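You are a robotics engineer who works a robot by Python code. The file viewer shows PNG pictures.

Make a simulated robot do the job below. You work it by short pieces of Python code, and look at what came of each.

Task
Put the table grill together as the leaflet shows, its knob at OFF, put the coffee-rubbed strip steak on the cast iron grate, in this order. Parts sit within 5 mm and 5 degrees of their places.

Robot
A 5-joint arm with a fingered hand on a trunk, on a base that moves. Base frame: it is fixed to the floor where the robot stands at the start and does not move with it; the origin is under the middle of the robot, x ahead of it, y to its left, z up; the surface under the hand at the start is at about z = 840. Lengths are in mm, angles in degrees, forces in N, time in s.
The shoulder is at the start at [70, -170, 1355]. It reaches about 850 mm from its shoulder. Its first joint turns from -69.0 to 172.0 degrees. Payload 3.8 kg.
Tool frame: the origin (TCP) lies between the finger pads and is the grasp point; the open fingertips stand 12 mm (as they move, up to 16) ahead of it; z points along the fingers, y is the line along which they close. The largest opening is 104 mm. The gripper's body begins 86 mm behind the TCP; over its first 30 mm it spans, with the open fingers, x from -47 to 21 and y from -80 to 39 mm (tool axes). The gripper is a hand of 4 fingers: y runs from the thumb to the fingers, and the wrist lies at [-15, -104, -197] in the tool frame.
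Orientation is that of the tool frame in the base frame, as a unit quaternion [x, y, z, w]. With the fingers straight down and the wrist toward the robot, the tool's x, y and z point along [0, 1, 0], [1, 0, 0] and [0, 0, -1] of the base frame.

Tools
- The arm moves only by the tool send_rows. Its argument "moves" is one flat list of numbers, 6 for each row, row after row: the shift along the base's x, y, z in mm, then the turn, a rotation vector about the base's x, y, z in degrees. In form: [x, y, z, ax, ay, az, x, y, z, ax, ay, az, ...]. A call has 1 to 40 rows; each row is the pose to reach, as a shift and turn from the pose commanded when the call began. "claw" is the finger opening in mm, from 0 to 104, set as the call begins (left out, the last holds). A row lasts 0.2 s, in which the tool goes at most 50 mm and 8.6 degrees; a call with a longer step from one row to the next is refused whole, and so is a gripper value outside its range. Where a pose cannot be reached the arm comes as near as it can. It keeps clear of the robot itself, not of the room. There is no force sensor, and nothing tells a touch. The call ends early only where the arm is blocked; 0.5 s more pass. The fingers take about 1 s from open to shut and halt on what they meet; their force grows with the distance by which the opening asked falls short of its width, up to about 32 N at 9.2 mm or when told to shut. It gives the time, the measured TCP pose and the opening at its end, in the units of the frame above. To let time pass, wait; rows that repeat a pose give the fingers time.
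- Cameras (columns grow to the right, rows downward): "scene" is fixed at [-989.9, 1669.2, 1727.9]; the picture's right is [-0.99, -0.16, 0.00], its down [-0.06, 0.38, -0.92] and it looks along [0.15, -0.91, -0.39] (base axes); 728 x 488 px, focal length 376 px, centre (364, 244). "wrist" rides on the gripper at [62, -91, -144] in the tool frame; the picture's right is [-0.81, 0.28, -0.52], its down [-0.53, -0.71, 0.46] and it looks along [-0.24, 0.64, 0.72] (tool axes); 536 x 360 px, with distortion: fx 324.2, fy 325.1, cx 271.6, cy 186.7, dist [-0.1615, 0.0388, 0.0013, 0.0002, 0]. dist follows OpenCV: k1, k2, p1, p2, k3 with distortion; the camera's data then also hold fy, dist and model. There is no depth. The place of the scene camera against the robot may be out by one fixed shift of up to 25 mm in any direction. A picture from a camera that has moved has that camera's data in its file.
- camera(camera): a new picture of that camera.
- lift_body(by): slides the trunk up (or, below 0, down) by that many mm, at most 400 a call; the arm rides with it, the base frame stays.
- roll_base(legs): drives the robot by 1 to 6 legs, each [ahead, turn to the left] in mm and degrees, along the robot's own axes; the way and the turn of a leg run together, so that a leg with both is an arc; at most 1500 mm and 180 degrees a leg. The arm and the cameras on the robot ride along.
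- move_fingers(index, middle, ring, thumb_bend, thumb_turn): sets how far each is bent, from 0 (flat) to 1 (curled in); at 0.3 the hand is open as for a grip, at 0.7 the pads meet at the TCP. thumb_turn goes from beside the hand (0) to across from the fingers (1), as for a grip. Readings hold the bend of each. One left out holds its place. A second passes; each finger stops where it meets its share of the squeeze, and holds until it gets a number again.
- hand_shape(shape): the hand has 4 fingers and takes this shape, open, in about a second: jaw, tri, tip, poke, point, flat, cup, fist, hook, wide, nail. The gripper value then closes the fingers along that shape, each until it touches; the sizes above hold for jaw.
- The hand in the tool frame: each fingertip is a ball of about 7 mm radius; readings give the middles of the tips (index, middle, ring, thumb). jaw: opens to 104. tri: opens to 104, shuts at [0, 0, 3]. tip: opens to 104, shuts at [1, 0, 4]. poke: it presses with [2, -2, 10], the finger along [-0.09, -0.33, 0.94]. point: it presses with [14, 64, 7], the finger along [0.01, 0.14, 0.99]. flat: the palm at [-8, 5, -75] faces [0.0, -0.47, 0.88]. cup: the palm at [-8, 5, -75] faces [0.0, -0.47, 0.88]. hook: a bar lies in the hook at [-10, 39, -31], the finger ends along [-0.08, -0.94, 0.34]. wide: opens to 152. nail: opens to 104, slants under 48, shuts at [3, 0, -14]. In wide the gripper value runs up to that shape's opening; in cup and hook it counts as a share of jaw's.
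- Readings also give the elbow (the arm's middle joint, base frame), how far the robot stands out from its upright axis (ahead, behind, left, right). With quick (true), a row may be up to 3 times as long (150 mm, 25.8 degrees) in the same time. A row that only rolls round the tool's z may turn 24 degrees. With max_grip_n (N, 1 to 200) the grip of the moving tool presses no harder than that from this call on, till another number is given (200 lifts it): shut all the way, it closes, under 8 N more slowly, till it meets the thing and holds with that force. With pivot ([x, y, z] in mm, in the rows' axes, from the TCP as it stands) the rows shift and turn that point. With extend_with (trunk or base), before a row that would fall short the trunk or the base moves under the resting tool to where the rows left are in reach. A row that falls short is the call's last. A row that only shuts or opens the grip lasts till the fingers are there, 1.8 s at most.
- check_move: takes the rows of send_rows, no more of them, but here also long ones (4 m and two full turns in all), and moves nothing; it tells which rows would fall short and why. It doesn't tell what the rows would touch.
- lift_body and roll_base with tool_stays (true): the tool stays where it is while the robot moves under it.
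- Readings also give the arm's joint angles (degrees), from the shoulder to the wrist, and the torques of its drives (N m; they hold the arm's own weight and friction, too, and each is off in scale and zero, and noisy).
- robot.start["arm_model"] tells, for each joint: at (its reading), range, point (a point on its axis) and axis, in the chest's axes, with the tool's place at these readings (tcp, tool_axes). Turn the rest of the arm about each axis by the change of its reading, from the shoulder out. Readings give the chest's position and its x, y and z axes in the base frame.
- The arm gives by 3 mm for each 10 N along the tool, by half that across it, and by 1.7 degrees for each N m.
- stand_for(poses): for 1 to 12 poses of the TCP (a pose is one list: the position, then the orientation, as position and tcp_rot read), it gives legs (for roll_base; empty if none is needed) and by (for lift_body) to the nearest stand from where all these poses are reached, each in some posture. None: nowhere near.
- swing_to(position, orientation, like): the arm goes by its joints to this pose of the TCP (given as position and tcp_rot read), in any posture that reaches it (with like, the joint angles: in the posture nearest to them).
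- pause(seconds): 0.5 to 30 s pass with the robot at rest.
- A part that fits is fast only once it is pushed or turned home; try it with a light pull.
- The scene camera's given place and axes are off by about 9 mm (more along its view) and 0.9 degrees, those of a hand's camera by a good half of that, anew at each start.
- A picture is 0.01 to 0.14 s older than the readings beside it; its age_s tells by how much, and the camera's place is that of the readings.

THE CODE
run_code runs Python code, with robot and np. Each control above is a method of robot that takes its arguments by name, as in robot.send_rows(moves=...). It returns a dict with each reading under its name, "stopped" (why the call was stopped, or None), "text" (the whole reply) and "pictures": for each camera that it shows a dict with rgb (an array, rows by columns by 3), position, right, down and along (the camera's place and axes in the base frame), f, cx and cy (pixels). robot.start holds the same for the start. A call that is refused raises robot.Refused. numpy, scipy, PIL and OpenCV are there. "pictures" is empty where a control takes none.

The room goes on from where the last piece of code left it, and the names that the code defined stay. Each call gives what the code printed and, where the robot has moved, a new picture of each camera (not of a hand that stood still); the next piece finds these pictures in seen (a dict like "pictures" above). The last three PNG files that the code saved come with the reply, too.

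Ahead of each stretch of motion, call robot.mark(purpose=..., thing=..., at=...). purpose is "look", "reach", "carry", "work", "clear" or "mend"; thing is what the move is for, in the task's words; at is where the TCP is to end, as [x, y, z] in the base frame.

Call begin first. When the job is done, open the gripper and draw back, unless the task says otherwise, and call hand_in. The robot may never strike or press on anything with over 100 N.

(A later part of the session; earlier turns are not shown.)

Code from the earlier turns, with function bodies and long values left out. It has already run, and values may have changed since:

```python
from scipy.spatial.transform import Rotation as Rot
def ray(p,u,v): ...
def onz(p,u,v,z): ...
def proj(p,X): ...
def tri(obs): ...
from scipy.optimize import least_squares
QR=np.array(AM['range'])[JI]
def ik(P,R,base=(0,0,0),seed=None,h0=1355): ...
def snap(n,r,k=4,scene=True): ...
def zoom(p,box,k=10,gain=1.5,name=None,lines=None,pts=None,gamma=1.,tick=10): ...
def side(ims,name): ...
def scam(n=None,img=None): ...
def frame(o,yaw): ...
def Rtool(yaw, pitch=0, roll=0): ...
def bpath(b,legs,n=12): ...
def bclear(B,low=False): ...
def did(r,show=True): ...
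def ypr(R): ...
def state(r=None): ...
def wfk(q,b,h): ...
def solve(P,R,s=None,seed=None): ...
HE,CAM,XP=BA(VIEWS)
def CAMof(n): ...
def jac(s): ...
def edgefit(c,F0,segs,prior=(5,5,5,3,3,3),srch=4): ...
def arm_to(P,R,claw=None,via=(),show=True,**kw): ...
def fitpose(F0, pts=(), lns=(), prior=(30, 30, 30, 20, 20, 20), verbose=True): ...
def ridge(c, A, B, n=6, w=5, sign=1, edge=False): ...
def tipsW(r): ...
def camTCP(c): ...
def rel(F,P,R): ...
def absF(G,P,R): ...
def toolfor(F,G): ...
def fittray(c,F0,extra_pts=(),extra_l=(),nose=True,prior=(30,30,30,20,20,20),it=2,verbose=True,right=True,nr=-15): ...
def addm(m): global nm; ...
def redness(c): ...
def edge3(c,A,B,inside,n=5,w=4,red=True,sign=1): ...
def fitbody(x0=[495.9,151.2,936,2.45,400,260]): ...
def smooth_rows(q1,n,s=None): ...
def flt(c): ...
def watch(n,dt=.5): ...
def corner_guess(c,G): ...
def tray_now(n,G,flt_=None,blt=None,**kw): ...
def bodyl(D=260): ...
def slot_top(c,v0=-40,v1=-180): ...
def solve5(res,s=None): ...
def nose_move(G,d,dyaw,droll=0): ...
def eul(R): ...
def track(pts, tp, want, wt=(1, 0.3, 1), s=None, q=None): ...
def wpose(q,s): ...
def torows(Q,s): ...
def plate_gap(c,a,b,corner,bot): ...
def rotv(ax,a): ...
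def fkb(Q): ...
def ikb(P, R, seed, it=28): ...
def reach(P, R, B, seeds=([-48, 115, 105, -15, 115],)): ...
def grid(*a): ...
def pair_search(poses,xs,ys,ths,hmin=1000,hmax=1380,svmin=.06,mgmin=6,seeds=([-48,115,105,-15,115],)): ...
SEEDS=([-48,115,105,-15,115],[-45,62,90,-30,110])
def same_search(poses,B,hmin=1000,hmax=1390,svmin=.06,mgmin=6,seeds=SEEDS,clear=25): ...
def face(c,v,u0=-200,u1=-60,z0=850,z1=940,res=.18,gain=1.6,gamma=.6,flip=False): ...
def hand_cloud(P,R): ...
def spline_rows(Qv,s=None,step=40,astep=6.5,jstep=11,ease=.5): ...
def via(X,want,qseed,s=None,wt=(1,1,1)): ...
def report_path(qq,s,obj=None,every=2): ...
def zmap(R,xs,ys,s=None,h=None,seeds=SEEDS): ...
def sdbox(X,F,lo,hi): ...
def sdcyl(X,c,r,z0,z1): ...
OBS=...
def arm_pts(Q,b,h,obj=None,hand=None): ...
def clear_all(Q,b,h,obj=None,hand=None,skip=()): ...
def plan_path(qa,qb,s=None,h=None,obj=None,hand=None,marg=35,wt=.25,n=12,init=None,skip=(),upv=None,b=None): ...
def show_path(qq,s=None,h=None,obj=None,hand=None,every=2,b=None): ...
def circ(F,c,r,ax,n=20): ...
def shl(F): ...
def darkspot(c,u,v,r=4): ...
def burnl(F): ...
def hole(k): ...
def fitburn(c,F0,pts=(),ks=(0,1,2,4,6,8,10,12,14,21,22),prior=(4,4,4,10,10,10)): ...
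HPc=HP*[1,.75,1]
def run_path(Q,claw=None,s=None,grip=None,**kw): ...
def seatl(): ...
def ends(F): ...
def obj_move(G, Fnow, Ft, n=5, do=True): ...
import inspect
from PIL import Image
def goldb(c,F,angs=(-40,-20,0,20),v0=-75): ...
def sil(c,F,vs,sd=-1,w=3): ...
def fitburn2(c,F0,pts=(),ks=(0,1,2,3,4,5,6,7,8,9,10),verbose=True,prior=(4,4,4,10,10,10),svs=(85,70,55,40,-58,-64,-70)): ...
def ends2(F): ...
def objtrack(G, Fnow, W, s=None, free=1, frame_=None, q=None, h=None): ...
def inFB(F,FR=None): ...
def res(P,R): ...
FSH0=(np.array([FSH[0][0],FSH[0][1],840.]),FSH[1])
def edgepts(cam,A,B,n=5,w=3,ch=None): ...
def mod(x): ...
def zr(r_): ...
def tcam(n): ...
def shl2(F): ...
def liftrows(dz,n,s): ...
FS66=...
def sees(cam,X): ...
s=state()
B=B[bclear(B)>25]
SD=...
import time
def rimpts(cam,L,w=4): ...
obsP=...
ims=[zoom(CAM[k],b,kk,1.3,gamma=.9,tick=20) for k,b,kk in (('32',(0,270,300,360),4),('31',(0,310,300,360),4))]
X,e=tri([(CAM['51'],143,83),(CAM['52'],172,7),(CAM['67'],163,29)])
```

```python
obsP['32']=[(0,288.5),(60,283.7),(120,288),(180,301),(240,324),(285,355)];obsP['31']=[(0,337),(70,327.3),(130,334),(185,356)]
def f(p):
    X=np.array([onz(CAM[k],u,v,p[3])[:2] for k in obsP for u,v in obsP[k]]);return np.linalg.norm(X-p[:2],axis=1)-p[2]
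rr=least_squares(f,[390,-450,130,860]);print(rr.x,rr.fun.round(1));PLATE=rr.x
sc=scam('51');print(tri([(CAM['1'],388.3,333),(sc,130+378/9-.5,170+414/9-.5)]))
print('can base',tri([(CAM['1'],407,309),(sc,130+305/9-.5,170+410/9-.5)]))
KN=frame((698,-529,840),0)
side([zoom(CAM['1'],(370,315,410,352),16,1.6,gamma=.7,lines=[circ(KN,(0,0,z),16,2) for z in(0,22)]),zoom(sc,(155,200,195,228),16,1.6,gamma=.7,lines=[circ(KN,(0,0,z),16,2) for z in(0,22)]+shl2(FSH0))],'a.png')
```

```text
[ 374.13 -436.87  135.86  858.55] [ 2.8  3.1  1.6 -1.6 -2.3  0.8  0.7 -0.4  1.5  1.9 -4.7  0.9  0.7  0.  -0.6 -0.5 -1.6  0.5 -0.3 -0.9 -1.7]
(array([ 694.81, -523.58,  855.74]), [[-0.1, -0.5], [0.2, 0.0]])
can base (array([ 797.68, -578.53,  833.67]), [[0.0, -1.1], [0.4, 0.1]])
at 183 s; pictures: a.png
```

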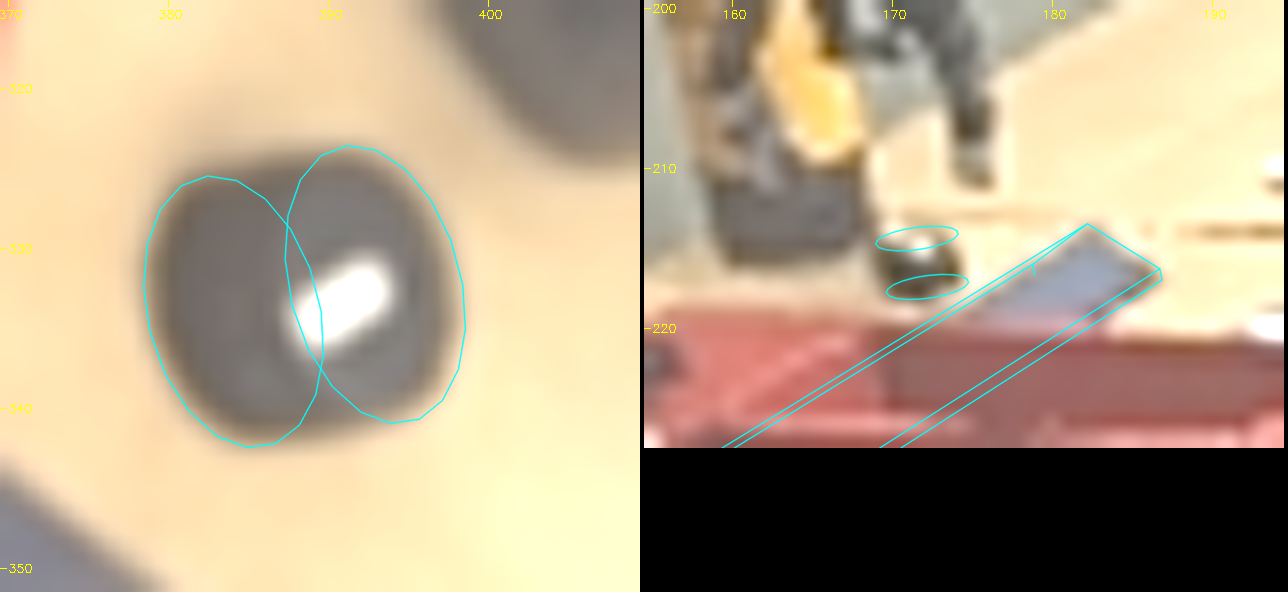

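```python
DL=np.array([0,-np.sin(np.radians(55)),np.cos(np.radians(55))])
def Rhook(head,el,tw):
    R0=Rtool(head-180,-(35-el),0);d=R0@DL
    return Rot.from_rotvec(np.radians(tw)*d).as_matrix()@R0
print(Rhook(93,10,0)@DL,ypr(Rhook(93,10,30)),ypr(Rhook(93,10,-30)))
B=grid(np.arange(-180,91,30),np.arange(-400,1,40),np.arange(10,101,10));B=B[bclear(B)>20];print(len(B))
def feas(X,R,tp_,seeds,B):
    Q_,h_,mg,sv=reach(np.array(X)-R@np.array(tp_),R,B,seeds);s_=np.minimum(mg/6,sv/.06);s_[(h_>1440)|(h_<1060)|(mg<0)]=-1;return s_,np.c_[Q_,h_]
res={}
for hd in (75,90,105):
  for tw in (-45,-30,-15,0,15,30,45):
    sa,qa=feas((614,-552,848),Rhook(hd,12,tw),[5,8,3.3],([-55,65,30,30,-135],),B)
    res[hd,tw]=(sa,qa);print(hd,tw,(sa>1).sum(),end=' | ')
  print()
sp,qp=feas((580,-416,855),Rtool(-11,1.4,0),[0,0,0],([-50,65,30,27,110],),B)
print((sp>1).sum())
sk=np.max([feas((698,-529,852),Rtool(yw,pt,0),[0,0,0],([-50,65,30,27,110],),B)[0] for yw in(-10,5,20,35) for pt in(0,12,25)],0);print((sk>1).sum())
for key,(sa,qa) in res.items():
    sc_=np.minimum.reduce([sa,sp,sk]);idx=np.where(sc_>.8)[0]
    for i in idx[np.argsort(-sc_[idx])][:3]: print(key,B[i],round(sc_[i],1),qa[i].round(),qp[i].round())
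```

```text
[-0.05  0.98 -0.17] [-104.8, -20.3, -31.7] [-69.2, -20.3, 31.7]
888
75 -45 45 | 75 -30 6 | 75 -15 0 | 75 0 0 | 75 15 0 | 75 30 0 | 75 45 0 | 
90 -45 75 | 90 -30 9 | 90 -15 0 | 90 0 0 | 90 15 0 | 90 30 0 | 90 45 0 | 
105 -45 66 | 105 -30 4 | 105 -15 0 | 105 0 0 | 105 15 0 | 105 30 0 | 105 45 0 | 
104
441
(75, -45) [-60   0  40] 1.3 [ -53.   74.   45.   -0. -160. 1259.] [ -58.   80.   64.   -3.  123. 1323.]
(75, -45) [60  0 10] 1.3 [ -55.   98.   85.  -23. -160. 1218.] [ -58.  111.   99.  -22.  128. 1257.]
(75, -45) [-90 -40  50] 1.1 [ -53.   67.   37.    2. -159. 1278.] [ -58.   73.   57.   -1.  125. 1342.]
(90, -45) [  30 -280   20] 1.3 [ -58.  110.  118.  -54. -151. 1204.] [  -2.   23.  110.  -77.   38. 1306.]
(105, -30) [-120 -200   70] 0.8 [ -60.   59.   25.   27. -167. 1296.] [ -61.   64.   60.  -13.  135. 1383.]
at 183 s; pictures: none, as the robot has not moved
```

```python
s=state();RT=np.array([-27,8,0.])
def hookq(X,head,el=12,q0=None,b=None,h=None,wh=.5):
    b=s['b'] if b is None else b
    def f(x):
        p,m=wfk(x[:5],b,x[5] if h is None else h);P=p+s['dP']*0;R=m;d=R@DL;mg=np.minimum(x[:5]-QR[:,0],QR[:,1]-x[:5])
        return np.r_[(P+R@RT-X)*3,(np.degrees(np.arctan2(d[1],d[0]))-head)*wh,(np.degrees(np.arcsin(-d[2]))-el)*2,(eul(R)[2]-35)*.1,np.maximum(0,9-mg)*1.5]
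    rr=least_squares(f,[-55,65,30,25,-140,1230] if q0 is None else q0,bounds=(np.r_[QR[:,0]+1,600],np.r_[QR[:,1]-1,1480]));p,m=wfk(rr.x[:5],b,rr.x[5] if h is None else h);d=m@DL
    return rr.x,p+m@RT,np.degrees(np.arctan2(d[1],d[0])),np.degrees(np.arcsin(-d[2])),ypr(m)
for X,hd in (((627,-566,848),93),((626,-548,848),93),((626,-548,873),93),((560,-548,873),80),((560,-548,858),80),((556,-570,855),80)):
    print(hookq(np.array(X,float),hd))
for X,yw in (((585,-416,855),-10),((568,-416,855),-12),((600,-416,855),18)):
    print('pinch',solve(X,Rtool(yw,1.4,0),s,seed=np.r_[-50,65,30,27,110,1280]))
for X in ((698,-529,852),(560,-520,852),(632,-520,852)):
    for yw,pt in ((-20,0),(0,0),(-20,15),(0,15),(20,15),(-20,25),(0,25),(20,25)):
        x,e=solve(X,Rtool(yw,pt,0),s,seed=np.r_[-50,65,20,27,110,1280]);print(X,yw,pt,x.round(),round(e,1))
```

```text
(array([ -57.43,   68.08,   10.06,   26.57, -151.05, 1180.23]), array([ 626.94, -565.88,  848.  ]), np.float64(79.81109312074523), np.float64(12.82550073131886), [-75.1, -11.7, 46.2])
(array([ -57.25,   68.51,   10.42,   30.34, -154.51, 1187.3 ]), array([ 625.96, -547.93,  848.  ]), np.float64(85.22529864017251), np.float64(12.54394492910834), [-70.8, -13.2, 43.7])
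(array([ -57.25,   68.51,   10.42,   30.34, -154.51, 1212.3 ]), array([ 625.96, -547.93,  873.  ]), np.float64(85.22529815360333), np.float64(12.543945011105661), [-70.8, -13.2, 43.7])
(array([ -57.01,   60.77,   25.79,   14.29, -155.76, 1321.92]), array([ 560., -548.,  873.]), np.float64(80.0869042138775), np.float64(12.002044907847127), [-77.5, -15.1, 40.5])
(array([ -57.01,   60.77,   25.79,   14.29, -155.76, 1306.92]), array([ 560., -548.,  858.]), np.float64(80.08690422896314), np.float64(12.002044906053412), [-77.5, -15.1, 40.5])
(array([ -57.01,   60.7 ,   19.35,   20.75, -155.79, 1281.03]), array([ 556., -570.,  855.]), np.float64(80.0809347792313), np.float64(12.002432981708834), [-77.6, -15.1, 40.4])
pinch (array([ -57.1 ,   66.92,   43.3 ,    7.42,  126.33, 1338.59]), np.float64(9.037268694625701e-14))
pinch (array([ -55.8 ,   64.38,   45.5 ,    3.68,  125.2 , 1358.53]), np.float64(3.2009877571781417e-13))
pinch (array([ -48.78,   67.72,   20.57,   42.82,  100.68, 1278.05]), np.float64(1.3351002310174804e-11))
(698, -529, 852) -20 0 [ -66.   78.    5.   41.  148. 1111.] 56.6
(698, -529, 852) 0 0 [ -63.   79.    2.   49.  131. 1104.] 67.5
(698, -529, 852) -20 15 [ -64.   79.    2.   35.  147. 1072.] 12.1
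(698, -529, 852) 0 15 [ -47.   74.    2.   39.  118. 1136.] 51.8
(698, -529, 852) 20 15 [ -42.   73.    2.   48.  100. 1162.] 97.6
(698, -529, 852) -20 25 [ -42.   74.    2.   23.  126. 1121.] 2.5
(698, -529, 852) 0 25 [ -38.   73.    2.   33.  111. 1150.] 62.7
(698, -529, 852) 20 25 [ -36.   72.    2.   44.   96. 1172.] 114.3
(560, -520, 852) -20 0 [ -63.   65.   28.   21.  137. 1285.] 0.0
(560, -520, 852) 0 0 [ -53.   65.    6.   49.  114. 1232.] 0.0
(560, -520, 852) -20 15 [ -29.   55.    2.   22.  107. 1336.] 15.6
(560, -520, 852) 0 15 [ -36.   59.    2.   40.  100. 1293.] 40.8
(560, -520, 852) 20 15 [ -39.   61.    2.   53.   89. 1276.] 69.0
(560, -520, 852) -20 25 [ -27.   57.    2.   19.  106. 1321.] 60.5
(560, -520, 852) 0 25 [ -32.   60.    2.   36.   98. 1296.] 84.8
(560, -520, 852) 20 25 [ -35.   60.    2.   50.   86. 1288.] 109.0
(632, -520, 852) -20 0 [ -66.   73.   13.   37.  145. 1173.] 18.2
(632, -520, 852) 0 0 [ -60.   74.    2.   53.  126. 1139.] 25.4
(632, -520, 852) -20 15 [ -42.   65.   12.   19.  122. 1250.] 0.0
(632, -520, 852) 0 15 [ -41.   68.    2.   40.  109. 1209.] 30.6
(632, -520, 852) 20 15 [ -41.   68.    2.   51.   95. 1214.] 73.9
(632, -520, 852) -20 25 [ -28.   64.    2.   19.  110. 1248.] 27.3
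(632, -520, 852) 0 25 [ -34.   66.    2.   34.  104. 1223.] 63.8
(632, -520, 852) 20 25 [ -35.   67.    2.   47.   92. 1228.] 103.4
at 183 s; pictures: none, as the robot has not moved
```

```python
def ikx(X,R,b,seed):
    x,e=ik(np.array(X,float),R,b,np.array(seed,float));mg=np.minimum(x[:5]-QR[:,0],QR[:,1]-x[:5]).min();return x,(mg if e<.5 else -e)
b0=state()['b']
for leg in ((0,0),(0,-15),(40,-10),(50,-20),(86,-20),(86,-10),(120,-20),(60,-30)):
    b=bpath(b0,np.array([leg],float),1)[-1];best=(-99,)
    for pt in (-5,0,5,10,15):
        for rl in (0,8,16):
            m=[]
            for X in ((698,-529,852),(560,-520,852)):
                c_=[(ikx(X,Rtool(yw,pt,rl),b,[-52,68,20,27,120,1240]),yw) for yw in (-30,-20,-10,0,10)];m.append(max(c_,key=lambda t:t[0][1]))
            sc_=min(m[0][0][1],m[1][0][1],10)-.15*(abs(pt)+abs(rl))
            if sc_>best[0]: best=(sc_,pt,rl,m[0][1],m[0][0][0].round(),m[1][1],m[1][0][0].round())
    print(leg,b.round(),'clear',bclear(b[None]).round(),'knob',best)
    print('    hook',[ (hookq(np.array(X,float),hd,b=b)[0].round(),hookq(np.array(X,float),hd,b=b)[2].round(),hookq(np.array(X,float),hd,b=b)[4]) for X,hd in(((627,-566,848),90),((560,-548,873),80))])
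    print('    pinch',ikx((582,-416,855),Rtool(-11,1.4,0),b,[-55,65,45,5,125,1330]),'seat',ikx((370,-2,906),Rtool(2.4,1.4,0),b,[-34,48,128,-83,90,1350]))
```

```text
(0, 0) [-122.  -63.   60.] clear [248.] knob (np.float64(-14.76857306830604), 15, 0, -20, array([ -64.,   79.,    2.,   35.,  147., 1072.]), -30, array([ -24.,   54.,    2.,   12.,  109., 1361.]))
    hook [(array([ -57.,   68.,   10.,   26., -151., 1181.]), np.float64(79.0), [-75.3, -11.8, 46.4]), (array([ -57.,   61.,   26.,   14., -156., 1322.]), np.float64(80.0), [-77.5, -15.1, 40.5])]
    pinch (array([ -57.79,   67.17,   44.55,    5.86,  127.73, 1341.12]), np.float64(8.205186401544047)) seat (array([ -33.45,   48.1 ,  127.34,  -82.17,   89.4 , 1357.52]), np.float64(16.664472285959192))
(0, -15) [-122.  -63.   45.] clear [278.] knob (np.float64(4.755051530829028), 15, 16, -30, array([ -57.,   92.,   21.,   24.,  156., 1080.]), -20, array([ -20.,   59.,   15.,   29.,  102., 1334.]))
    hook [(array([ -57.,   83.,   27.,   24., -158., 1171.]), np.float64(90.0), [-65.7, -13.5, 44.2]), (array([ -57.,   74.,   49.,   -2., -157., 1315.]), np.float64(80.0), [-76.1, -13.9, 43.3])]
    pinch (array([ -65.65,   89.19,   62.67,   -3.68,  138.42, 1296.34]), np.float64(0.3510364485603219)) seat (array([  -4.42,   29.43,  138.1 , -107.05,   52.07, 1247.89]), np.float64(5.8977310812957455))
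(40, -10) [-99. -30.  50.] clear [238.] knob (np.float64(-0.7325111888233806), 15, 0, -20, array([ -64.,   88.,    5.,   37.,  147., 1046.]), -30, array([ -13.,   54.,    4.,   12.,   94., 1380.]))
    hook [(array([ -57.,   77.,   11.,   37., -158., 1145.]), np.float64(88.0), [-68.1, -13.7, 43.5]), (array([ -57.,   67.,   36.,    9., -159., 1320.]), np.float64(80.0), [-77.4, -15.0, 40.7])]
    pinch (array([ -58.91,   74.83,   53.88,    1.85,  126.65, 1327.62]), np.float64(7.085544958222549)) seat (array([ -26.5 ,   41.72,  136.95,  -90.56,   73.56, 1311.68]), np.float64(7.051956973935489))
(50, -20) [-90. -25.  40.] clear [229.] knob (7.75, 15, 0, -10, array([ -55.,   96.,   16.,   37.,  134., 1041.]), -20, array([ -20.,   57.,   29.,    7.,   88., 1374.]))
    hook [(array([ -57.,   85.,   28.,   26., -160., 1166.]), np.float64(90.0), [-66.2, -14.0, 43.2]), (array([ -57.,   76.,   49.,    0., -160., 1311.]), np.float64(80.0), [-76.7, -14.4, 42.2])]
    pinch (array([ -62.52,   88.17,   64.77,   -3.67,  132.05, 1299.18]), np.float64(3.483623188446522)) seat (array([  -8.02,   27.51,  144.  , -107.39,   48.52, 1244.05]), np.float64(-3.9040728009207113))
(86, -20) [-67.   3.  40.] clear [194.] knob (6.550000000000001, 15, 8, -20, array([ -53.,   92.,   16.,   36.,  140., 1062.]), -20, array([ -21.,   58.,   17.,   25.,   95., 1349.]))
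    hook [(array([ -57.,   83.,   22.,   33., -161., 1156.]), np.float64(90.0), [-66.7, -14.4, 42.2]), (array([ -57.,   74.,   45.,    5., -161., 1313.]), np.float64(80.0), [-77.4, -15.0, 40.7])]
    pinch (array([ -59.04,   81.93,   62.17,   -1.37,  124.91, 1313.93]), np.float64(6.961033250428876)) seat (array([ -20.49,   32.48,  144.  ,  -96.65,   56.46, 1279.96]), np.float64(-7.105463873092706))
(86, -10) [-73.   7.  50.] clear [193.] knob (np.float64(-8.96602909357639), 15, 0, -20, array([ -60.,   84.,    2.,   39.,  141., 1056.]), -30, array([ -19.,   55.,    2.,   17.,   99., 1360.]))
    hook [(array([ -57.,   73.,   10.,   33., -155., 1158.]), np.float64(81.0), [-75.0, -12.7, 44.6]), (array([ -57.,   65.,   27.,   18., -160., 1307.]), np.float64(80.0), [-78.2, -15.6, 39.3])]
    pinch (array([ -54.06,   68.26,   46.67,    7.52,  118.63, 1344.68]), np.float64(11.937284430702086)) seat (array([ -39.79,   53.92,  143.1 ,  -87.71,   89.2 , 1302.7 ]), np.float64(0.8978293110832851))
(120, -20) [-45.  28.  40.] clear [161.] knob (np.float64(7.595761629317941), 15, 0, -20, array([ -56.,   89.,   23.,   24.,  135., 1118.]), -10, array([ -23.,   59.,   13.,   32.,   86., 1336.]))
    hook [(array([ -57.,   82.,   14.,   41., -162., 1131.]), np.float64(90.0), [-67.0, -14.6, 41.6]), (array([ -57.,   72.,   39.,   11., -163., 1311.]), np.float64(80.0), [-78.0, -15.5, 39.5])]
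    pinch (array([ -55.89,   76.46,   58.41,    1.8 ,  118.63, 1328.42]), np.float64(10.10765678393689)) seat (array([ -30.49,   38.4 ,  144.  ,  -88.69,   64.68, 1301.38]), np.float64(-12.400824930361422))
(60, -30) [-80. -21.  30.] clear [221.] knob (7.75, 15, 0, -10, array([ -55.,  106.,   31.,   27.,  136., 1045.]), -10, array([ -34.,   71.,   55.,    2.,   95., 1295.]))
    hook [(array([ -57.,   95.,   41.,   18., -158., 1156.]), np.float64(90.0), [-65.8, -13.6, 44.1]), (array([ -57.,   86.,   61.,   -7., -159., 1284.]), np.float64(80.0), [-75.8, -13.6, 44.0])]
    pinch (array([ -64.87,  102.58,   72.17,   -6.87,  138.14, 1270.28]), np.float64(1.133441552360992)) seat (array([   4.42,   14.99,  144.  , -114.83,   30.17, 1209.13]), np.float64(-25.73655533159457))
at 183 s; pictures: none, as the robot has not moved
```

```python
def freeq(X,want,wt,q0,b=None,tp=np.zeros(3),h=None,m0=7):
    b=state()['b'] if b is None else b
    def f(x):
        p,m=wfk(x[:5],b,x[5] if h is None else h);mg=np.minimum(x[:5]-QR[:,0],QR[:,1]-x[:5]);d=(eul(m)-want+180)%360-180
        return np.r_[(p+m@tp-X)*3,d*wt,np.maximum(0,m0-mg)*1.5]
    rr=least_squares(f,q0,bounds=(np.r_[QR[:,0]+1,600],np.r_[QR[:,1]-1,1480]));x=rr.x.copy();x[5]=x[5] if h is None else h;p,m=wfk(x[:5],b,x[5]);return x,(p+m@tp-X).round(1),ypr(m)
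for hd in (60.2,54,48):
  b=np.r_[b0[:2],hd];print('heading',hd)
  for X in ((698,-529,853),(560,-520,853)):
    print(X,freeq(np.array(X,float),[-70,0,30],[.03,2,.3],[-50,70,15,25,-150,1150],b))
    print(X,freeq(np.array(X,float),[50,0,-30],[.03,2,.3],[-50,70,15,25,50,1150],b))
```

```text
heading 60.2
(698, -529, 853) (array([ -59.27,   74.46,    8.88,   23.42, -159.42, 1107.82]), array([-0.,  0.,  0.]), [-66.7, 0.3, 43.7])
(698, -529, 853) (array([ -59.16,   79.03,    8.87,   27.27,   84.99, 1106.31]), array([-0.,  0., -0.]), [24.2, 0.2, -42.6])
(560, -520, 853) (array([ -59.17,   59.65,   44.76,  -15.34, -165.17, 1327.98]), array([-0., -0.,  0.]), [-77.2, -0.0, 35.9])
(560, -520, 853) (array([ -33.32,   56.06,    8.99,   25.04,   62.18, 1347.32]), array([ 0.,  0., -0.]), [20.8, -0.0, -29.7])
heading 54
(698, -529, 853) (array([ -59.36,   81.84,    9.92,   30.4 , -165.24, 1081.62]), array([-0.,  0.,  0.]), [-59.1, -0.0, 40.0])
(698, -529, 853) (array([ -59.1 ,   86.44,    8.97,   35.81,   86.51, 1075.06]), array([-0.,  0.,  0.]), [27.8, 0.2, -38.1])
(560, -520, 853) (array([ -59.23,   65.45,   52.99,  -21.04, -165.21, 1318.52]), array([-0., -0.,  0.]), [-77.3, -0.0, 37.4])
(560, -520, 853) (array([ -35.42,   62.36,    9.  ,   48.87,   45.28, 1293.04]), array([ 0.,  0., -0.]), [46.8, -0.0, -30.0])
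heading 48
(698, -529, 853) (array([ -59.41,   87.06,   22.91,   20.48, -165.29, 1106.68]), array([-0.,  0.,  0.]), [-59.0, -0.0, 40.2])
(698, -529, 853) (array([ -59.08,   93.83,   10.84,   40.38,   87.76, 1046.14]), array([-0.,  0.,  0.]), [30.6, 0.1, -35.7])
(560, -520, 853) (array([ -59.29,   71.55,   60.06,  -25.16, -165.25, 1303.38]), array([-0., -0.,  0.]), [-76.6, -0.0, 38.6])
(560, -520, 853) (array([ -38.14,   66.56,   23.27,   42.41,   43.77, 1293.12]), array([-0.,  0.,  0.]), [50.0, 0.0, -30.0])
at 183 s; pictures: none, as the robot has not moved
```

```python
b=state()['b']
for hh in (1106,1150,1200,1250):
  for want,sd in (([24,0,-42],[-59,79,9,27,85,hh]),([-67,0,42],[-59,74,9,23,-159,hh]),([-10,0,0],[-59,74,29,23,130,hh])):
    print(hh,freeq(np.array((560,-520,853.)),want,[.01,1,.1],sd,b,h=hh,m0=5))
print()
for hh in (1060,1106,1140):
  for want,sd in (([24,0,-42],[-59,79,9,27,85,hh]),([-67,0,42],[-59,74,9,23,-159,hh])):
    print(hh,freeq(np.array((698,-529,853.)),want,[.01,1,.1],sd,b,h=hh,m0=5))
```

```text
1106 (array([ -65.  ,   74.34,    3.  ,   65.39,   72.58, 1106.  ]), array([ 20.8,   4.2, -42.7]), [47.7, -16.1, -20.7])
1106 (array([ -65.  ,   68.55,    3.  ,   60.9 , -143.89, 1106.  ]), array([ 21.8,   3.3, -43.1]), [-72.7, -33.2, 34.3])
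1106 (array([ -65.  ,   70.59,    3.  ,   56.29,  168.75, 1106.  ]), array([ 22.3,   3.9, -45.1]), [-36.5, -10.5, 19.3])
1150 (array([ -65.  ,   72.73,    3.  ,   65.01,   87.76, 1150.  ]), array([ 3.5,  0.9, -7.6]), [34.3, -12.6, -14.2])
1150 (array([ -65.  ,   68.04,    3.  ,   59.98, -169.69, 1150.  ]), array([ 4.5,  0.7, -9. ]), [-53.7, -21.8, 27.9])
1150 (array([ -65.  ,   72.72,    3.  ,   64.93,   88.28, 1150.  ]), array([ 3.5,  0.9, -7.6]), [33.8, -12.5, -14.0])
1200 (array([ -61.07,   69.76,    7.68,   57.24,   87.53, 1200.  ]), array([ 0.1,  0. , -0.2]), [30.5, -9.5, -14.0])
1200 (array([ -63.62,   65.99,    9.46,   51.57, -170.36, 1200.  ]), array([ 0.5, -0.4, -0.2]), [-55.5, -21.2, 28.6])
1200 (array([ -59.37,   68.05,    5.83,   53.66,  122.82, 1200.  ]), array([ 0.1, -0. , -0.1]), [-1.8, -3.9, 1.5])
1250 (array([ -49.94,   64.32,    6.8 ,   48.58,   89.06, 1250.  ]), array([ 0., -0., -0.]), [19.9, -0.8, -12.4])
1250 (array([ -63.98,   64.5 ,   20.38,   36.06, -170.58, 1250.  ]), array([ 0.4, -0.4, -0.2]), [-58.7, -17.3, 27.9])
1250 (array([ -60.92,   66.53,   17.34,   38.11,  127.19, 1250.  ]), array([ 0.1, -0.1, -0. ]), [-8.8, -3.0, 0.1])

1060 (array([ -65.  ,   81.86,    3.  ,   34.91,   90.63, 1060.  ]), array([ 1.9, -0.6, -1.8]), [24.0, -1.3, -42.4])
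1060 (array([ -65.  ,   77.15,    3.  ,   32.6 , -152.1 , 1060.  ]), array([ 2.4, -0.8, -2.1]), [-67.3, -2.1, 43.1])
1106 (array([ -59.02,   79.14,    8.87,   27.49,   84.46, 1106.  ]), array([-0.,  0., -0.]), [24.6, 0.0, -42.8])
1106 (array([ -59.02,   74.58,    8.5 ,   24.04, -158.91, 1106.  ]), array([ 0., -0., -0.]), [-66.9, -0.3, 44.2])
1140 (array([ -62.  ,   78.69,   19.28,   13.01,   85.95, 1140.  ]), array([ 0.2, -0.1, -0.1]), [21.3, -0.2, -46.7])
1140 (array([ -61.  ,   73.71,   18.11,   11.47, -153.65, 1140.  ]), array([-0.,  0.,  0.]), [-72.0, 0.0, 46.5])
at 183 s; pictures: none, as the robot has not moved
```

```python
print(HPc);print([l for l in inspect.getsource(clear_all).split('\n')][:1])
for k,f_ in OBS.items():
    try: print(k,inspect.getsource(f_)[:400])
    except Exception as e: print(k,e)
s=state()
for hh in (1115,1130,1145):
    x,e,a=freeq(np.array((698,-529,852.5)),[24,0,-42],[.01,1,.1],[-59,79,9,27,85,hh],s['b'],tp=np.array([1,0,4.]),h=hh,m0=5);print(x,e,a);show_path([x[:5]],s,h=hh,hand=HPc)
    H,A,p,m,Hl=arm_pts(x[None,:5],s['b'],hh,None,HPc);print(A[0])
```

```text
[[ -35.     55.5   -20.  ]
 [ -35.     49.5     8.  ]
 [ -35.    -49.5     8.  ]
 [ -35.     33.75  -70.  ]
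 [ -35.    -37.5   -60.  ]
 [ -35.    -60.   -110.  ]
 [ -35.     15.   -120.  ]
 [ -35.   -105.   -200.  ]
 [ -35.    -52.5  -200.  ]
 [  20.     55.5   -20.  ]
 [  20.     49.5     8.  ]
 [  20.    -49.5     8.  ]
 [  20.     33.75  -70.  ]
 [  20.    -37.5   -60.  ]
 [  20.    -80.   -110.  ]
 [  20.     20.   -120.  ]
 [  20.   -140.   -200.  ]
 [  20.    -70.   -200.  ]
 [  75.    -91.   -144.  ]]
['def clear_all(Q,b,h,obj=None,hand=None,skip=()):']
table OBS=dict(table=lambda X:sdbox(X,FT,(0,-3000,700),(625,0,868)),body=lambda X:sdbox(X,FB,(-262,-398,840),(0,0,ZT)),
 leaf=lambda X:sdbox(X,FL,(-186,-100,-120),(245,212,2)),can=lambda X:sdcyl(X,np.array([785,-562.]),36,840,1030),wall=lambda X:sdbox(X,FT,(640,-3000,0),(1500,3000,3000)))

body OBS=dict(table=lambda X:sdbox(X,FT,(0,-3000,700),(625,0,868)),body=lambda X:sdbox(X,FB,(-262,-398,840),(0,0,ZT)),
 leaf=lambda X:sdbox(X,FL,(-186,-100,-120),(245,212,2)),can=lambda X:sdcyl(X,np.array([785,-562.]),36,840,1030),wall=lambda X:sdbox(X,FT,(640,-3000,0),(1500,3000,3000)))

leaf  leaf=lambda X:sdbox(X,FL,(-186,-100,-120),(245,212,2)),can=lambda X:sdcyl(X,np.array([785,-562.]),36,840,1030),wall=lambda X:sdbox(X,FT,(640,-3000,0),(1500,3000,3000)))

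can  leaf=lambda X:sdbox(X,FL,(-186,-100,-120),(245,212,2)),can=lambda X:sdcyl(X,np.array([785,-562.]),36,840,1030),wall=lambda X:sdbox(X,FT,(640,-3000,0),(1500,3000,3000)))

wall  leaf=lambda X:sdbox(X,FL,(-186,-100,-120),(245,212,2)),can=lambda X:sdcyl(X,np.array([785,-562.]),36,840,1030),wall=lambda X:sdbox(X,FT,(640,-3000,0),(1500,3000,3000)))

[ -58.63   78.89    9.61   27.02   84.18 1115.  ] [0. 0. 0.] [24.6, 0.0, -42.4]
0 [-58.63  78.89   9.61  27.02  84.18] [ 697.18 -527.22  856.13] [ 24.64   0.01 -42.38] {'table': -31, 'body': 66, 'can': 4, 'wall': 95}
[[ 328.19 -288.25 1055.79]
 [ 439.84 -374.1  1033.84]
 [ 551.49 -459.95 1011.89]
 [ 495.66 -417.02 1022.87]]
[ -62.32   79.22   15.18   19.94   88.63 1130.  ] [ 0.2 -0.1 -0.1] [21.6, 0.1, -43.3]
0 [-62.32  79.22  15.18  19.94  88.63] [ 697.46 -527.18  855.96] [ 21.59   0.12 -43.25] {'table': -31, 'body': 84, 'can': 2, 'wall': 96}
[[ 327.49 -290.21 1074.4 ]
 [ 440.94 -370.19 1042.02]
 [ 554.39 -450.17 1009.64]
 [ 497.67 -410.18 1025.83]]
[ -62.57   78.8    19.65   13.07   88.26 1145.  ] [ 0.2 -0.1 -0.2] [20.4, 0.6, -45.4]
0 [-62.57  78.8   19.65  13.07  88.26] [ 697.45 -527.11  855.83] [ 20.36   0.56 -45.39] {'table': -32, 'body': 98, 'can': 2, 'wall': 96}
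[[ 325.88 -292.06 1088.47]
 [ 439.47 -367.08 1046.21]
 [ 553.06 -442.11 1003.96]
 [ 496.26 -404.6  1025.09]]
at 183 s; pictures: none, as the robot has not moved
```

```python
HT=np.array([(1,30,11),(1,-30,11),(10,60,-30),(-8,60,-30),(0,-55,-20),(24,41,-72),(-47,41,-75),(-47,-10,-100),(-36,22,-33),(20,-60,-70),(-20,-60,-70),(21,-80,-105),(-47,-52,-120),(-47,20,-120),(24,20,-120),(-35,-105,-200),(-35,-52,-200),(20,-140,-200),(20,-70,-200),(80,-91,-144),(62,-112,-150)],float)
xk,e,a=freeq(np.array((698,-529,852.5)),[24,0,-42],[.01,1,.1],[-59,79,9,27,85,1125],s['b'],tp=np.array([1,0,4.]),h=1122,m0=5);print(xk,a)
Q=np.linspace(s['q'],xk[:5],7);show_path(Q,s,h=s['h']+38,hand=HT,every=1)
for hh in (1240,1180,1122): show_path([xk[:5]],s,h=hh,hand=HT)
robot.mark(purpose='mend',thing='knob as a prop for the heat shield',at=[697,-527,856])
r=did(robot.lift_body(by=38))
r=did(robot.hand_shape(shape='tip'))
snap('69',r,scene=False);CAMof('69')
r=run_path(Q[[0,3,6]],claw=52)
snap('70',r);c=CAMof('70')
zoom(c,(0,0,536,360),2.5,1.5,'a.png',lines=[circ(KN,(0,0,z),16,2) for z in(0,22)]+[circ(frame((785,-562,840),0),(0,0,z),33,2) for z in(0,60,120,180)],gamma=.8,tick=20)
```

```text
[ -57.42   78.37   10.54   25.49   82.41 1122.  ] [24.9, 0.1, -43.0]
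0 [-53.   71.9  22.5  37.  119.8] [ 628.38 -415.21  889.99] [3.88 1.28 4.14] {'table': 10, 'body': 144, 'can': 113}
1 [-53.74  72.98  20.51  35.08 113.57] [ 640.74 -436.46  906.35] [ 7.64  3.14 -3.49] {'table': 25, 'can': 99, 'wall': 144}
2 [-54.47  74.06  18.51  33.16 107.34] [ 652.88 -456.97  924.9 ] [ 11.5    4.16 -11.33] {'table': 43, 'can': 86, 'wall': 134}
3 [-55.21  75.13  16.52  31.24 101.1 ] [ 664.7  -476.51  945.63] [ 15.31   4.33 -19.28] {'table': 64, 'can': 75, 'wall': 125}
4 [-55.94  76.21  14.52  29.32  94.87] [ 676.09 -494.87  968.47] [ 18.91   3.66 -27.26] {'table': 88, 'can': 66, 'wall': 117}
5 [-56.68  77.29  12.53  27.41  88.64] [ 686.94 -511.83  993.34] [ 22.16   2.21 -35.19] {'table': 114, 'can': 52, 'wall': 109}
6 [-57.42  78.37  10.54  25.49  82.41] [ 697.15 -527.19 1020.11] [ 24.93   0.08 -43.  ] {'table': 143, 'can': 35, 'wall': 102}
0 [-57.42  78.37  10.54  25.49  82.41] [ 697.15 -527.19  974.11] [ 24.93   0.08 -43.  ] {'table': 97, 'can': 35, 'wall': 102}
0 [-57.42  78.37  10.54  25.49  82.41] [ 697.15 -527.19  914.11] [ 24.93   0.08 -43.  ] {'table': 37, 'body': 127, 'can': 35, 'wall': 102}
0 [-57.42  78.37  10.54  25.49  82.41] [ 697.15 -527.19  856.11] [ 24.93   0.08 -43.  ] {'table': -20, 'body': 70, 'can': 35, 'wall': 102}
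None t 184.5 P [630.0, -414.3, 879.9] w 27.5 q [-51.1, 70.8, 22.3, 36.5, 118.3] base [-119.8, -61.6, 60.2] h 1284.3 ypr [3.6, 2.1, 4.6]
None t 185.4 P [630.7, -412.9, 880.8] w 100.0 q [-51.1, 70.8, 22.2, 36.6, 118.3] base [-119.8, -61.6, 60.2] h 1284.3 ypr [3.6, 2.1, 4.6]
None t 187.8 P [700.8, -527.2, 1017.0] w 50.7 q [-57.4, 78.3, 10.5, 25.6, 82.4] base [-119.8, -61.6, 60.2] h 1284.3 ypr [25.1, -0.0, -42.8]
10 rows; joint miss [ 0.02 -0.07 -0.04  0.11 -0.01] tips [[-0.1, 32.8, 4.2], [-8.8, -4.5, -47.1], [-25.0, -6.8, -55.1], [0.6, -32.5, 2.9]]
at 188 s; pictures: scene, wrist, a.png
```

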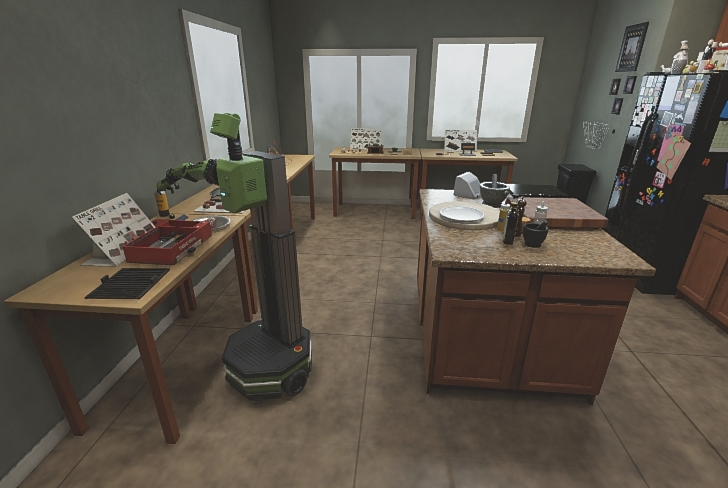

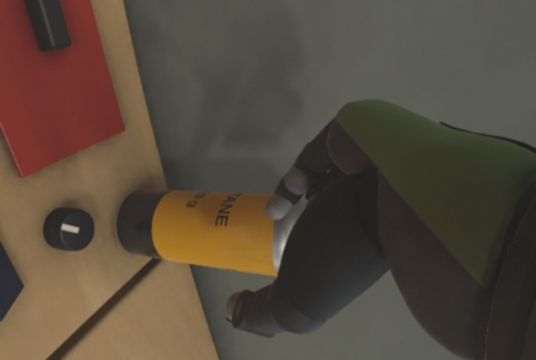

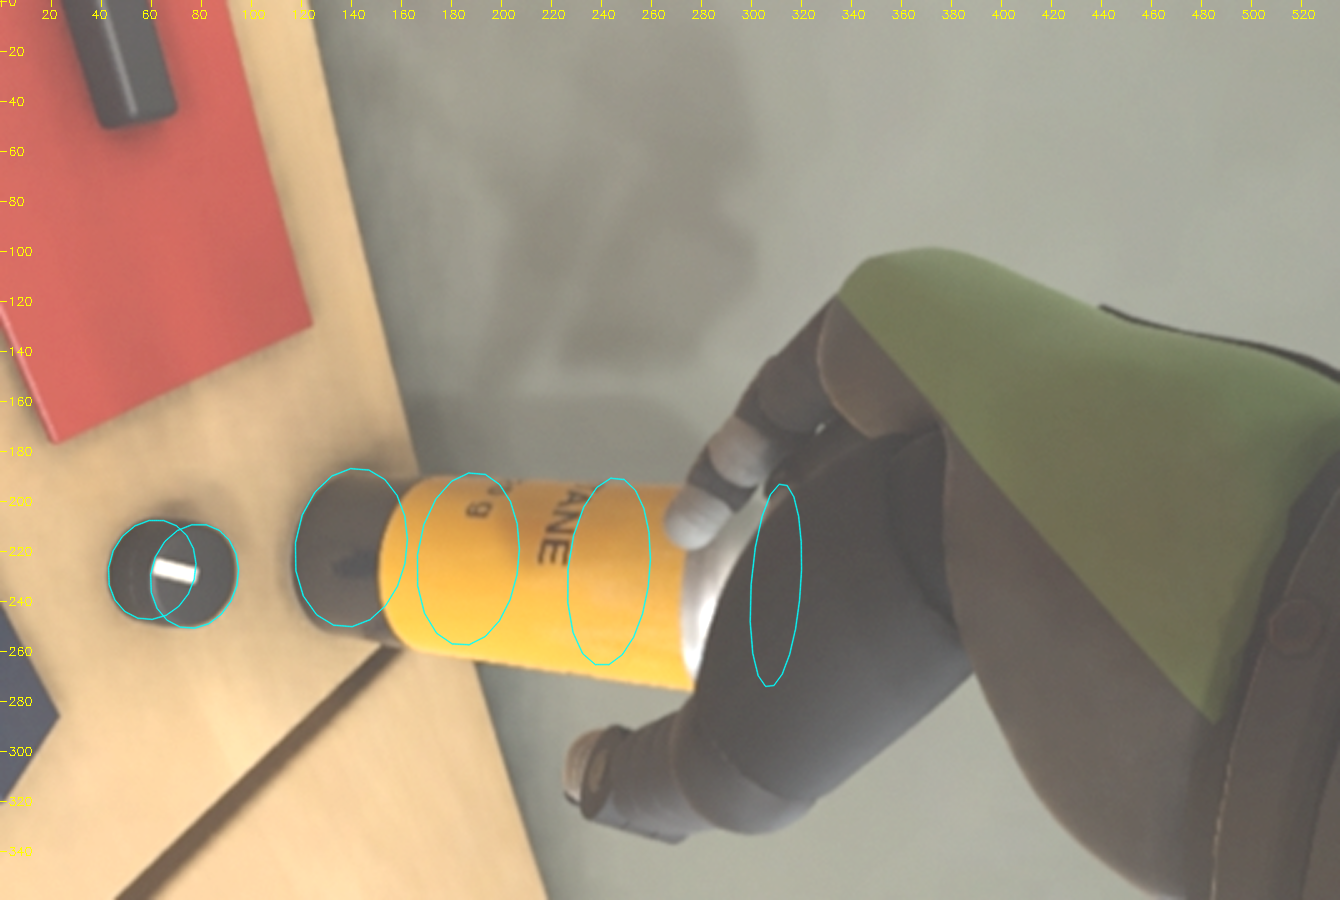

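```python
KN=frame((697.5,-529.5,840),0)
side([zoom(c,(35,195,105,262),10,2.2,gamma=.6),zoom(c,(35,195,105,262),10,2.2,gamma=.6,lines=[circ(KN,(0,0,0),16.6,2),circ(KN,(0,0,22),15,2)])],'a.png')
print('pointer',onz(c,61.5,226.5,862),onz(c,78.5,229.5,862))
print('lid FR',onz(c,21.5,176.5,847),'BR',onz(c,125,129,847),'shield RB',onz(c,23.5,285.5,845))
# cartridge: silhouettes
sil_=[(c,175,191.5),(c,220,192),(c,265,193.5),(c,175,262),(c,220,268),(c,270,275.5)]
def f(p):
    out=[]
    for cam,u,v in sil_:
        o,d=ray(cam,u,v);w=p[:2]-o[:2];out.append(abs(w[0]*d[1]-w[1]*d[0])/np.hypot(*d[:2])-p[2])
    X=onz(c,116.3,226,840);out.append(np.hypot(*(X[:2]-p[:2]))-p[2]);return out
rr=least_squares(f,[785,-565,34]);print(rr.x,rr.fun);CANP=rr.x
zoom(c,(100,170,300,290),6,1.5,'b.png',gamma=.8,lines=[circ(frame((*CANP[:2],840),0),(0,0,z),CANP[2],2) for z in(0,45,155)],tick=20)
```

```text
pointer [ 686.04 -520.29  862.  ] [ 698.55 -529.02  862.  ]
lid FR [ 677.57 -478.87  847.  ] BR [ 784.88 -468.51  847.  ] shield RB [ 651.77 -552.52  845.  ]
[ 783.63 -565.57   34.11] [-0.93  0.35  0.59  0.5  -0.4  -0.09 -0.01]
at 188 s; pictures: a.png, b.png
```

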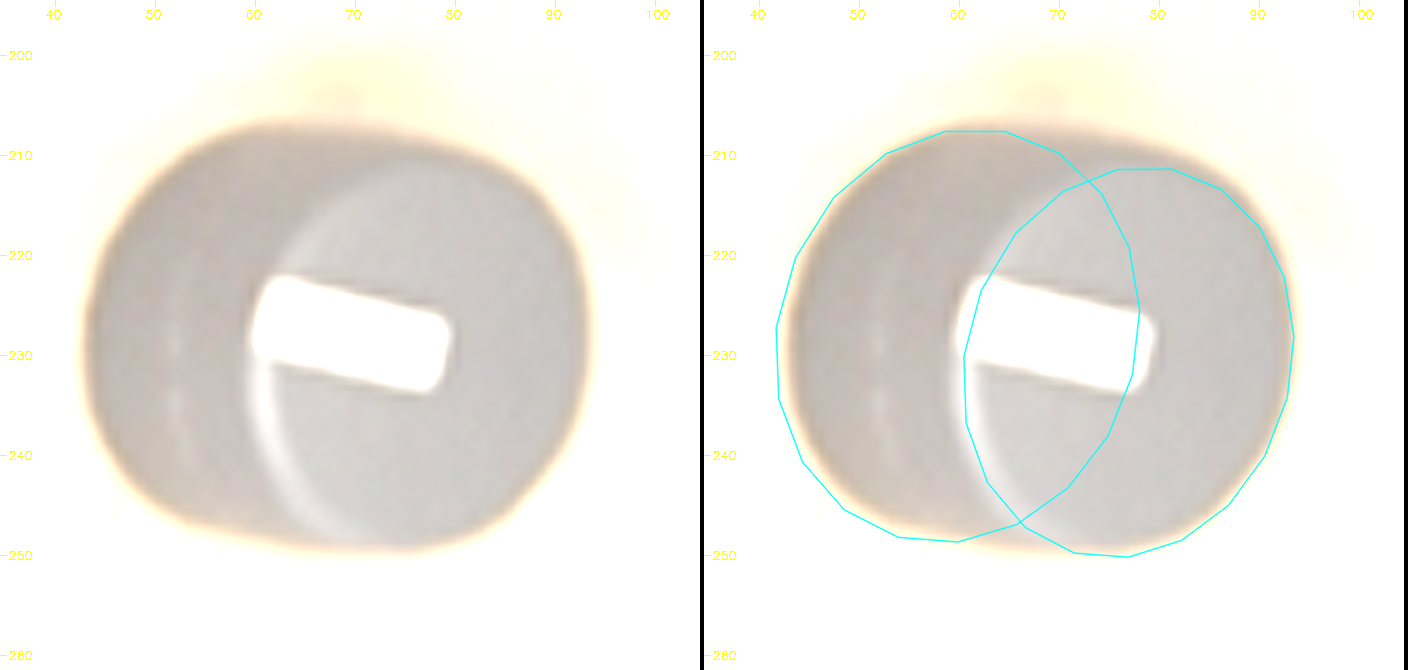

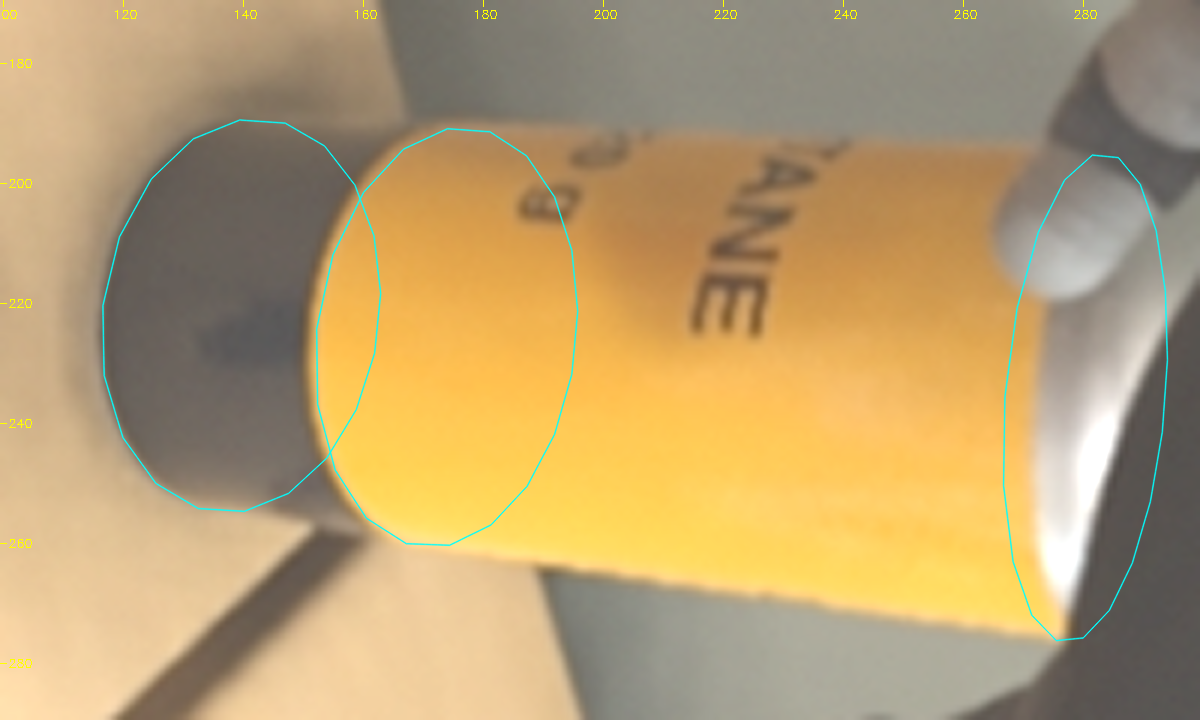

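```python
r=did(robot.lift_body(by=-138));zr(r)
snap('71',r,scene=False);c=CAMof('71')
print(tipsW(r)[[0,3]],tipsW(r)[[0,3]].mean(0))
u,v=proj(c,KN[0]+[0,0,11])[0];u=int(u);v=int(v)
side([zoom(c,(u-50,v-50,u+50,v+50),7,2.2,gamma=.6,lines=[circ(KN,(0,0,0),16,2),circ(KN,(0,0,22),15,2)])],'a.png')
```

```text
None t 190.0 P [700.4, -526.5, 879.8] w 50.7 q [-57.3, 78.3, 10.6, 25.5, 82.4] base [-119.8, -61.6, 60.2] h 1146.4 ypr [24.9, 0.2, -42.9]
q [-57.3  78.3  10.6  25.5  82.4] h 1146.4 z 879.8 fk z-h -266.9 torq [-2.75 11.37 -4.2  -0.73 -0.01] tips [[-0.1, 32.8, 4.2], [-8.8, -4.5, -47.1], [-25.0, -6.8, -55.1], [0.6, -32.5, 2.9]] 50.7
[[ 731.39 -515.33  876.92]
 [ 671.58 -541.58  877.14]] [ 701.49 -528.46  877.03]
at 190 s; pictures: scene, wrist, a.png
```

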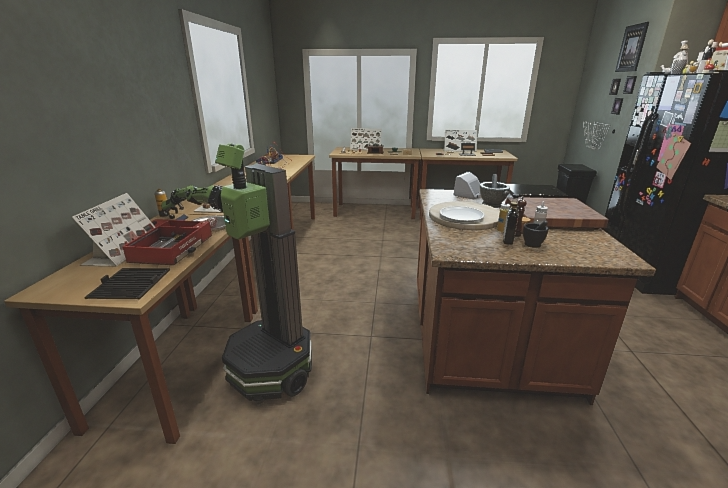

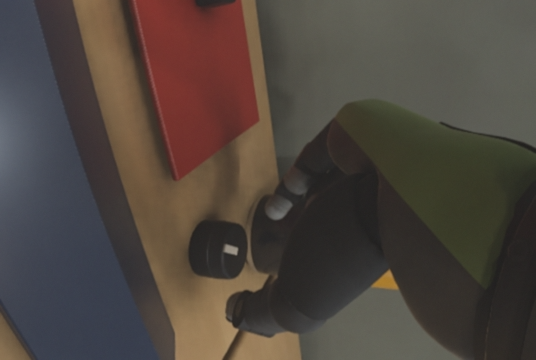

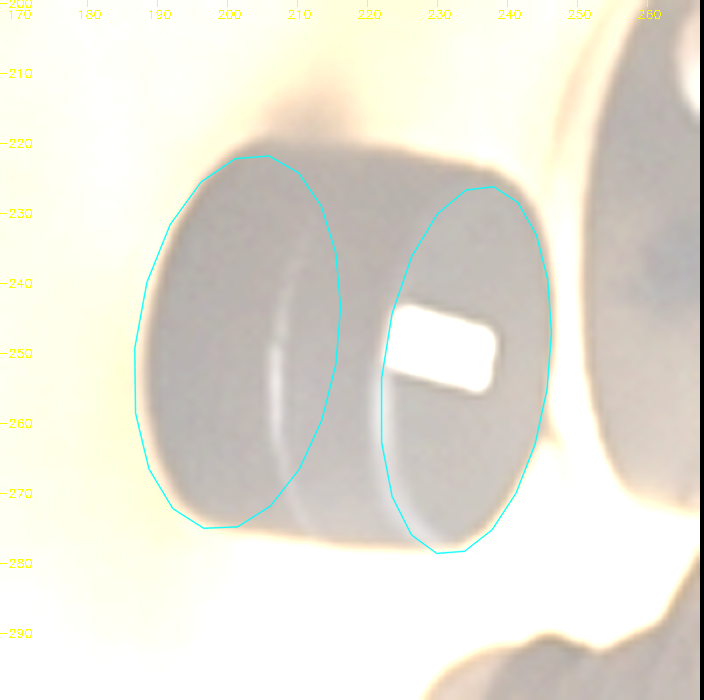

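```python
r=did(robot.lift_body(by=-25));print(tipsW(r)[[0,3]])
r=did(robot.send_rows(moves=[0,0,0,0,0,0]*2,claw=0,max_grip_n=9));zr(r)
snap('72',r,scene=False);c=CAMof('72')
u,v=proj(c,KN[0]+[0,0,11])[0];u=int(u);v=int(v)
side([zoom(c,(u-60,v-60,u+60,v+60),6,2.2,gamma=.6,lines=[circ(KN,(0,0,1),16,2),circ(KN,(0,0,22),15,2)])],'a.png')
c69=CAM['69'];zoom(c69,(0,60,440,360),3,1.6,'b.png',lines=shl2((FS66[0]+FS66[1][:,0]*13,FS66[1])),gamma=.8,tick=20)
```

```text
None t 190.9 P [700.7, -526.3, 854.5] w 50.7 q [-57.2, 78.2, 10.8, 25.2, 82.2] base [-119.8, -61.6, 60.2] h 1122.6 ypr [25.0, 0.2, -42.8]
[[ 731.68 -515.1   851.6 ]
 [ 671.9  -541.41  851.85]]
None t 192.4 P [700.0, -526.0, 853.7] w 27.6 q [-57.1, 78.2, 10.8, 25.2, 82.2] base [-119.8, -61.6, 60.2] h 1122.6 ypr [25.0, 0.1, -42.9]
q [-57.1  78.2  10.8  25.2  82.2] h 1122.6 z 853.7 fk z-h -268.4 torq [-3.05 11.62 -4.55 -0.63  0.03] tips [[-0.8, 20.4, 3.9], [-7.4, -3.7, -50.5], [-24.9, -7.5, -59.3], [-0.7, -24.0, 3.4]] 27.6
at 192 s; pictures: scene, wrist, a.png, b.png
```

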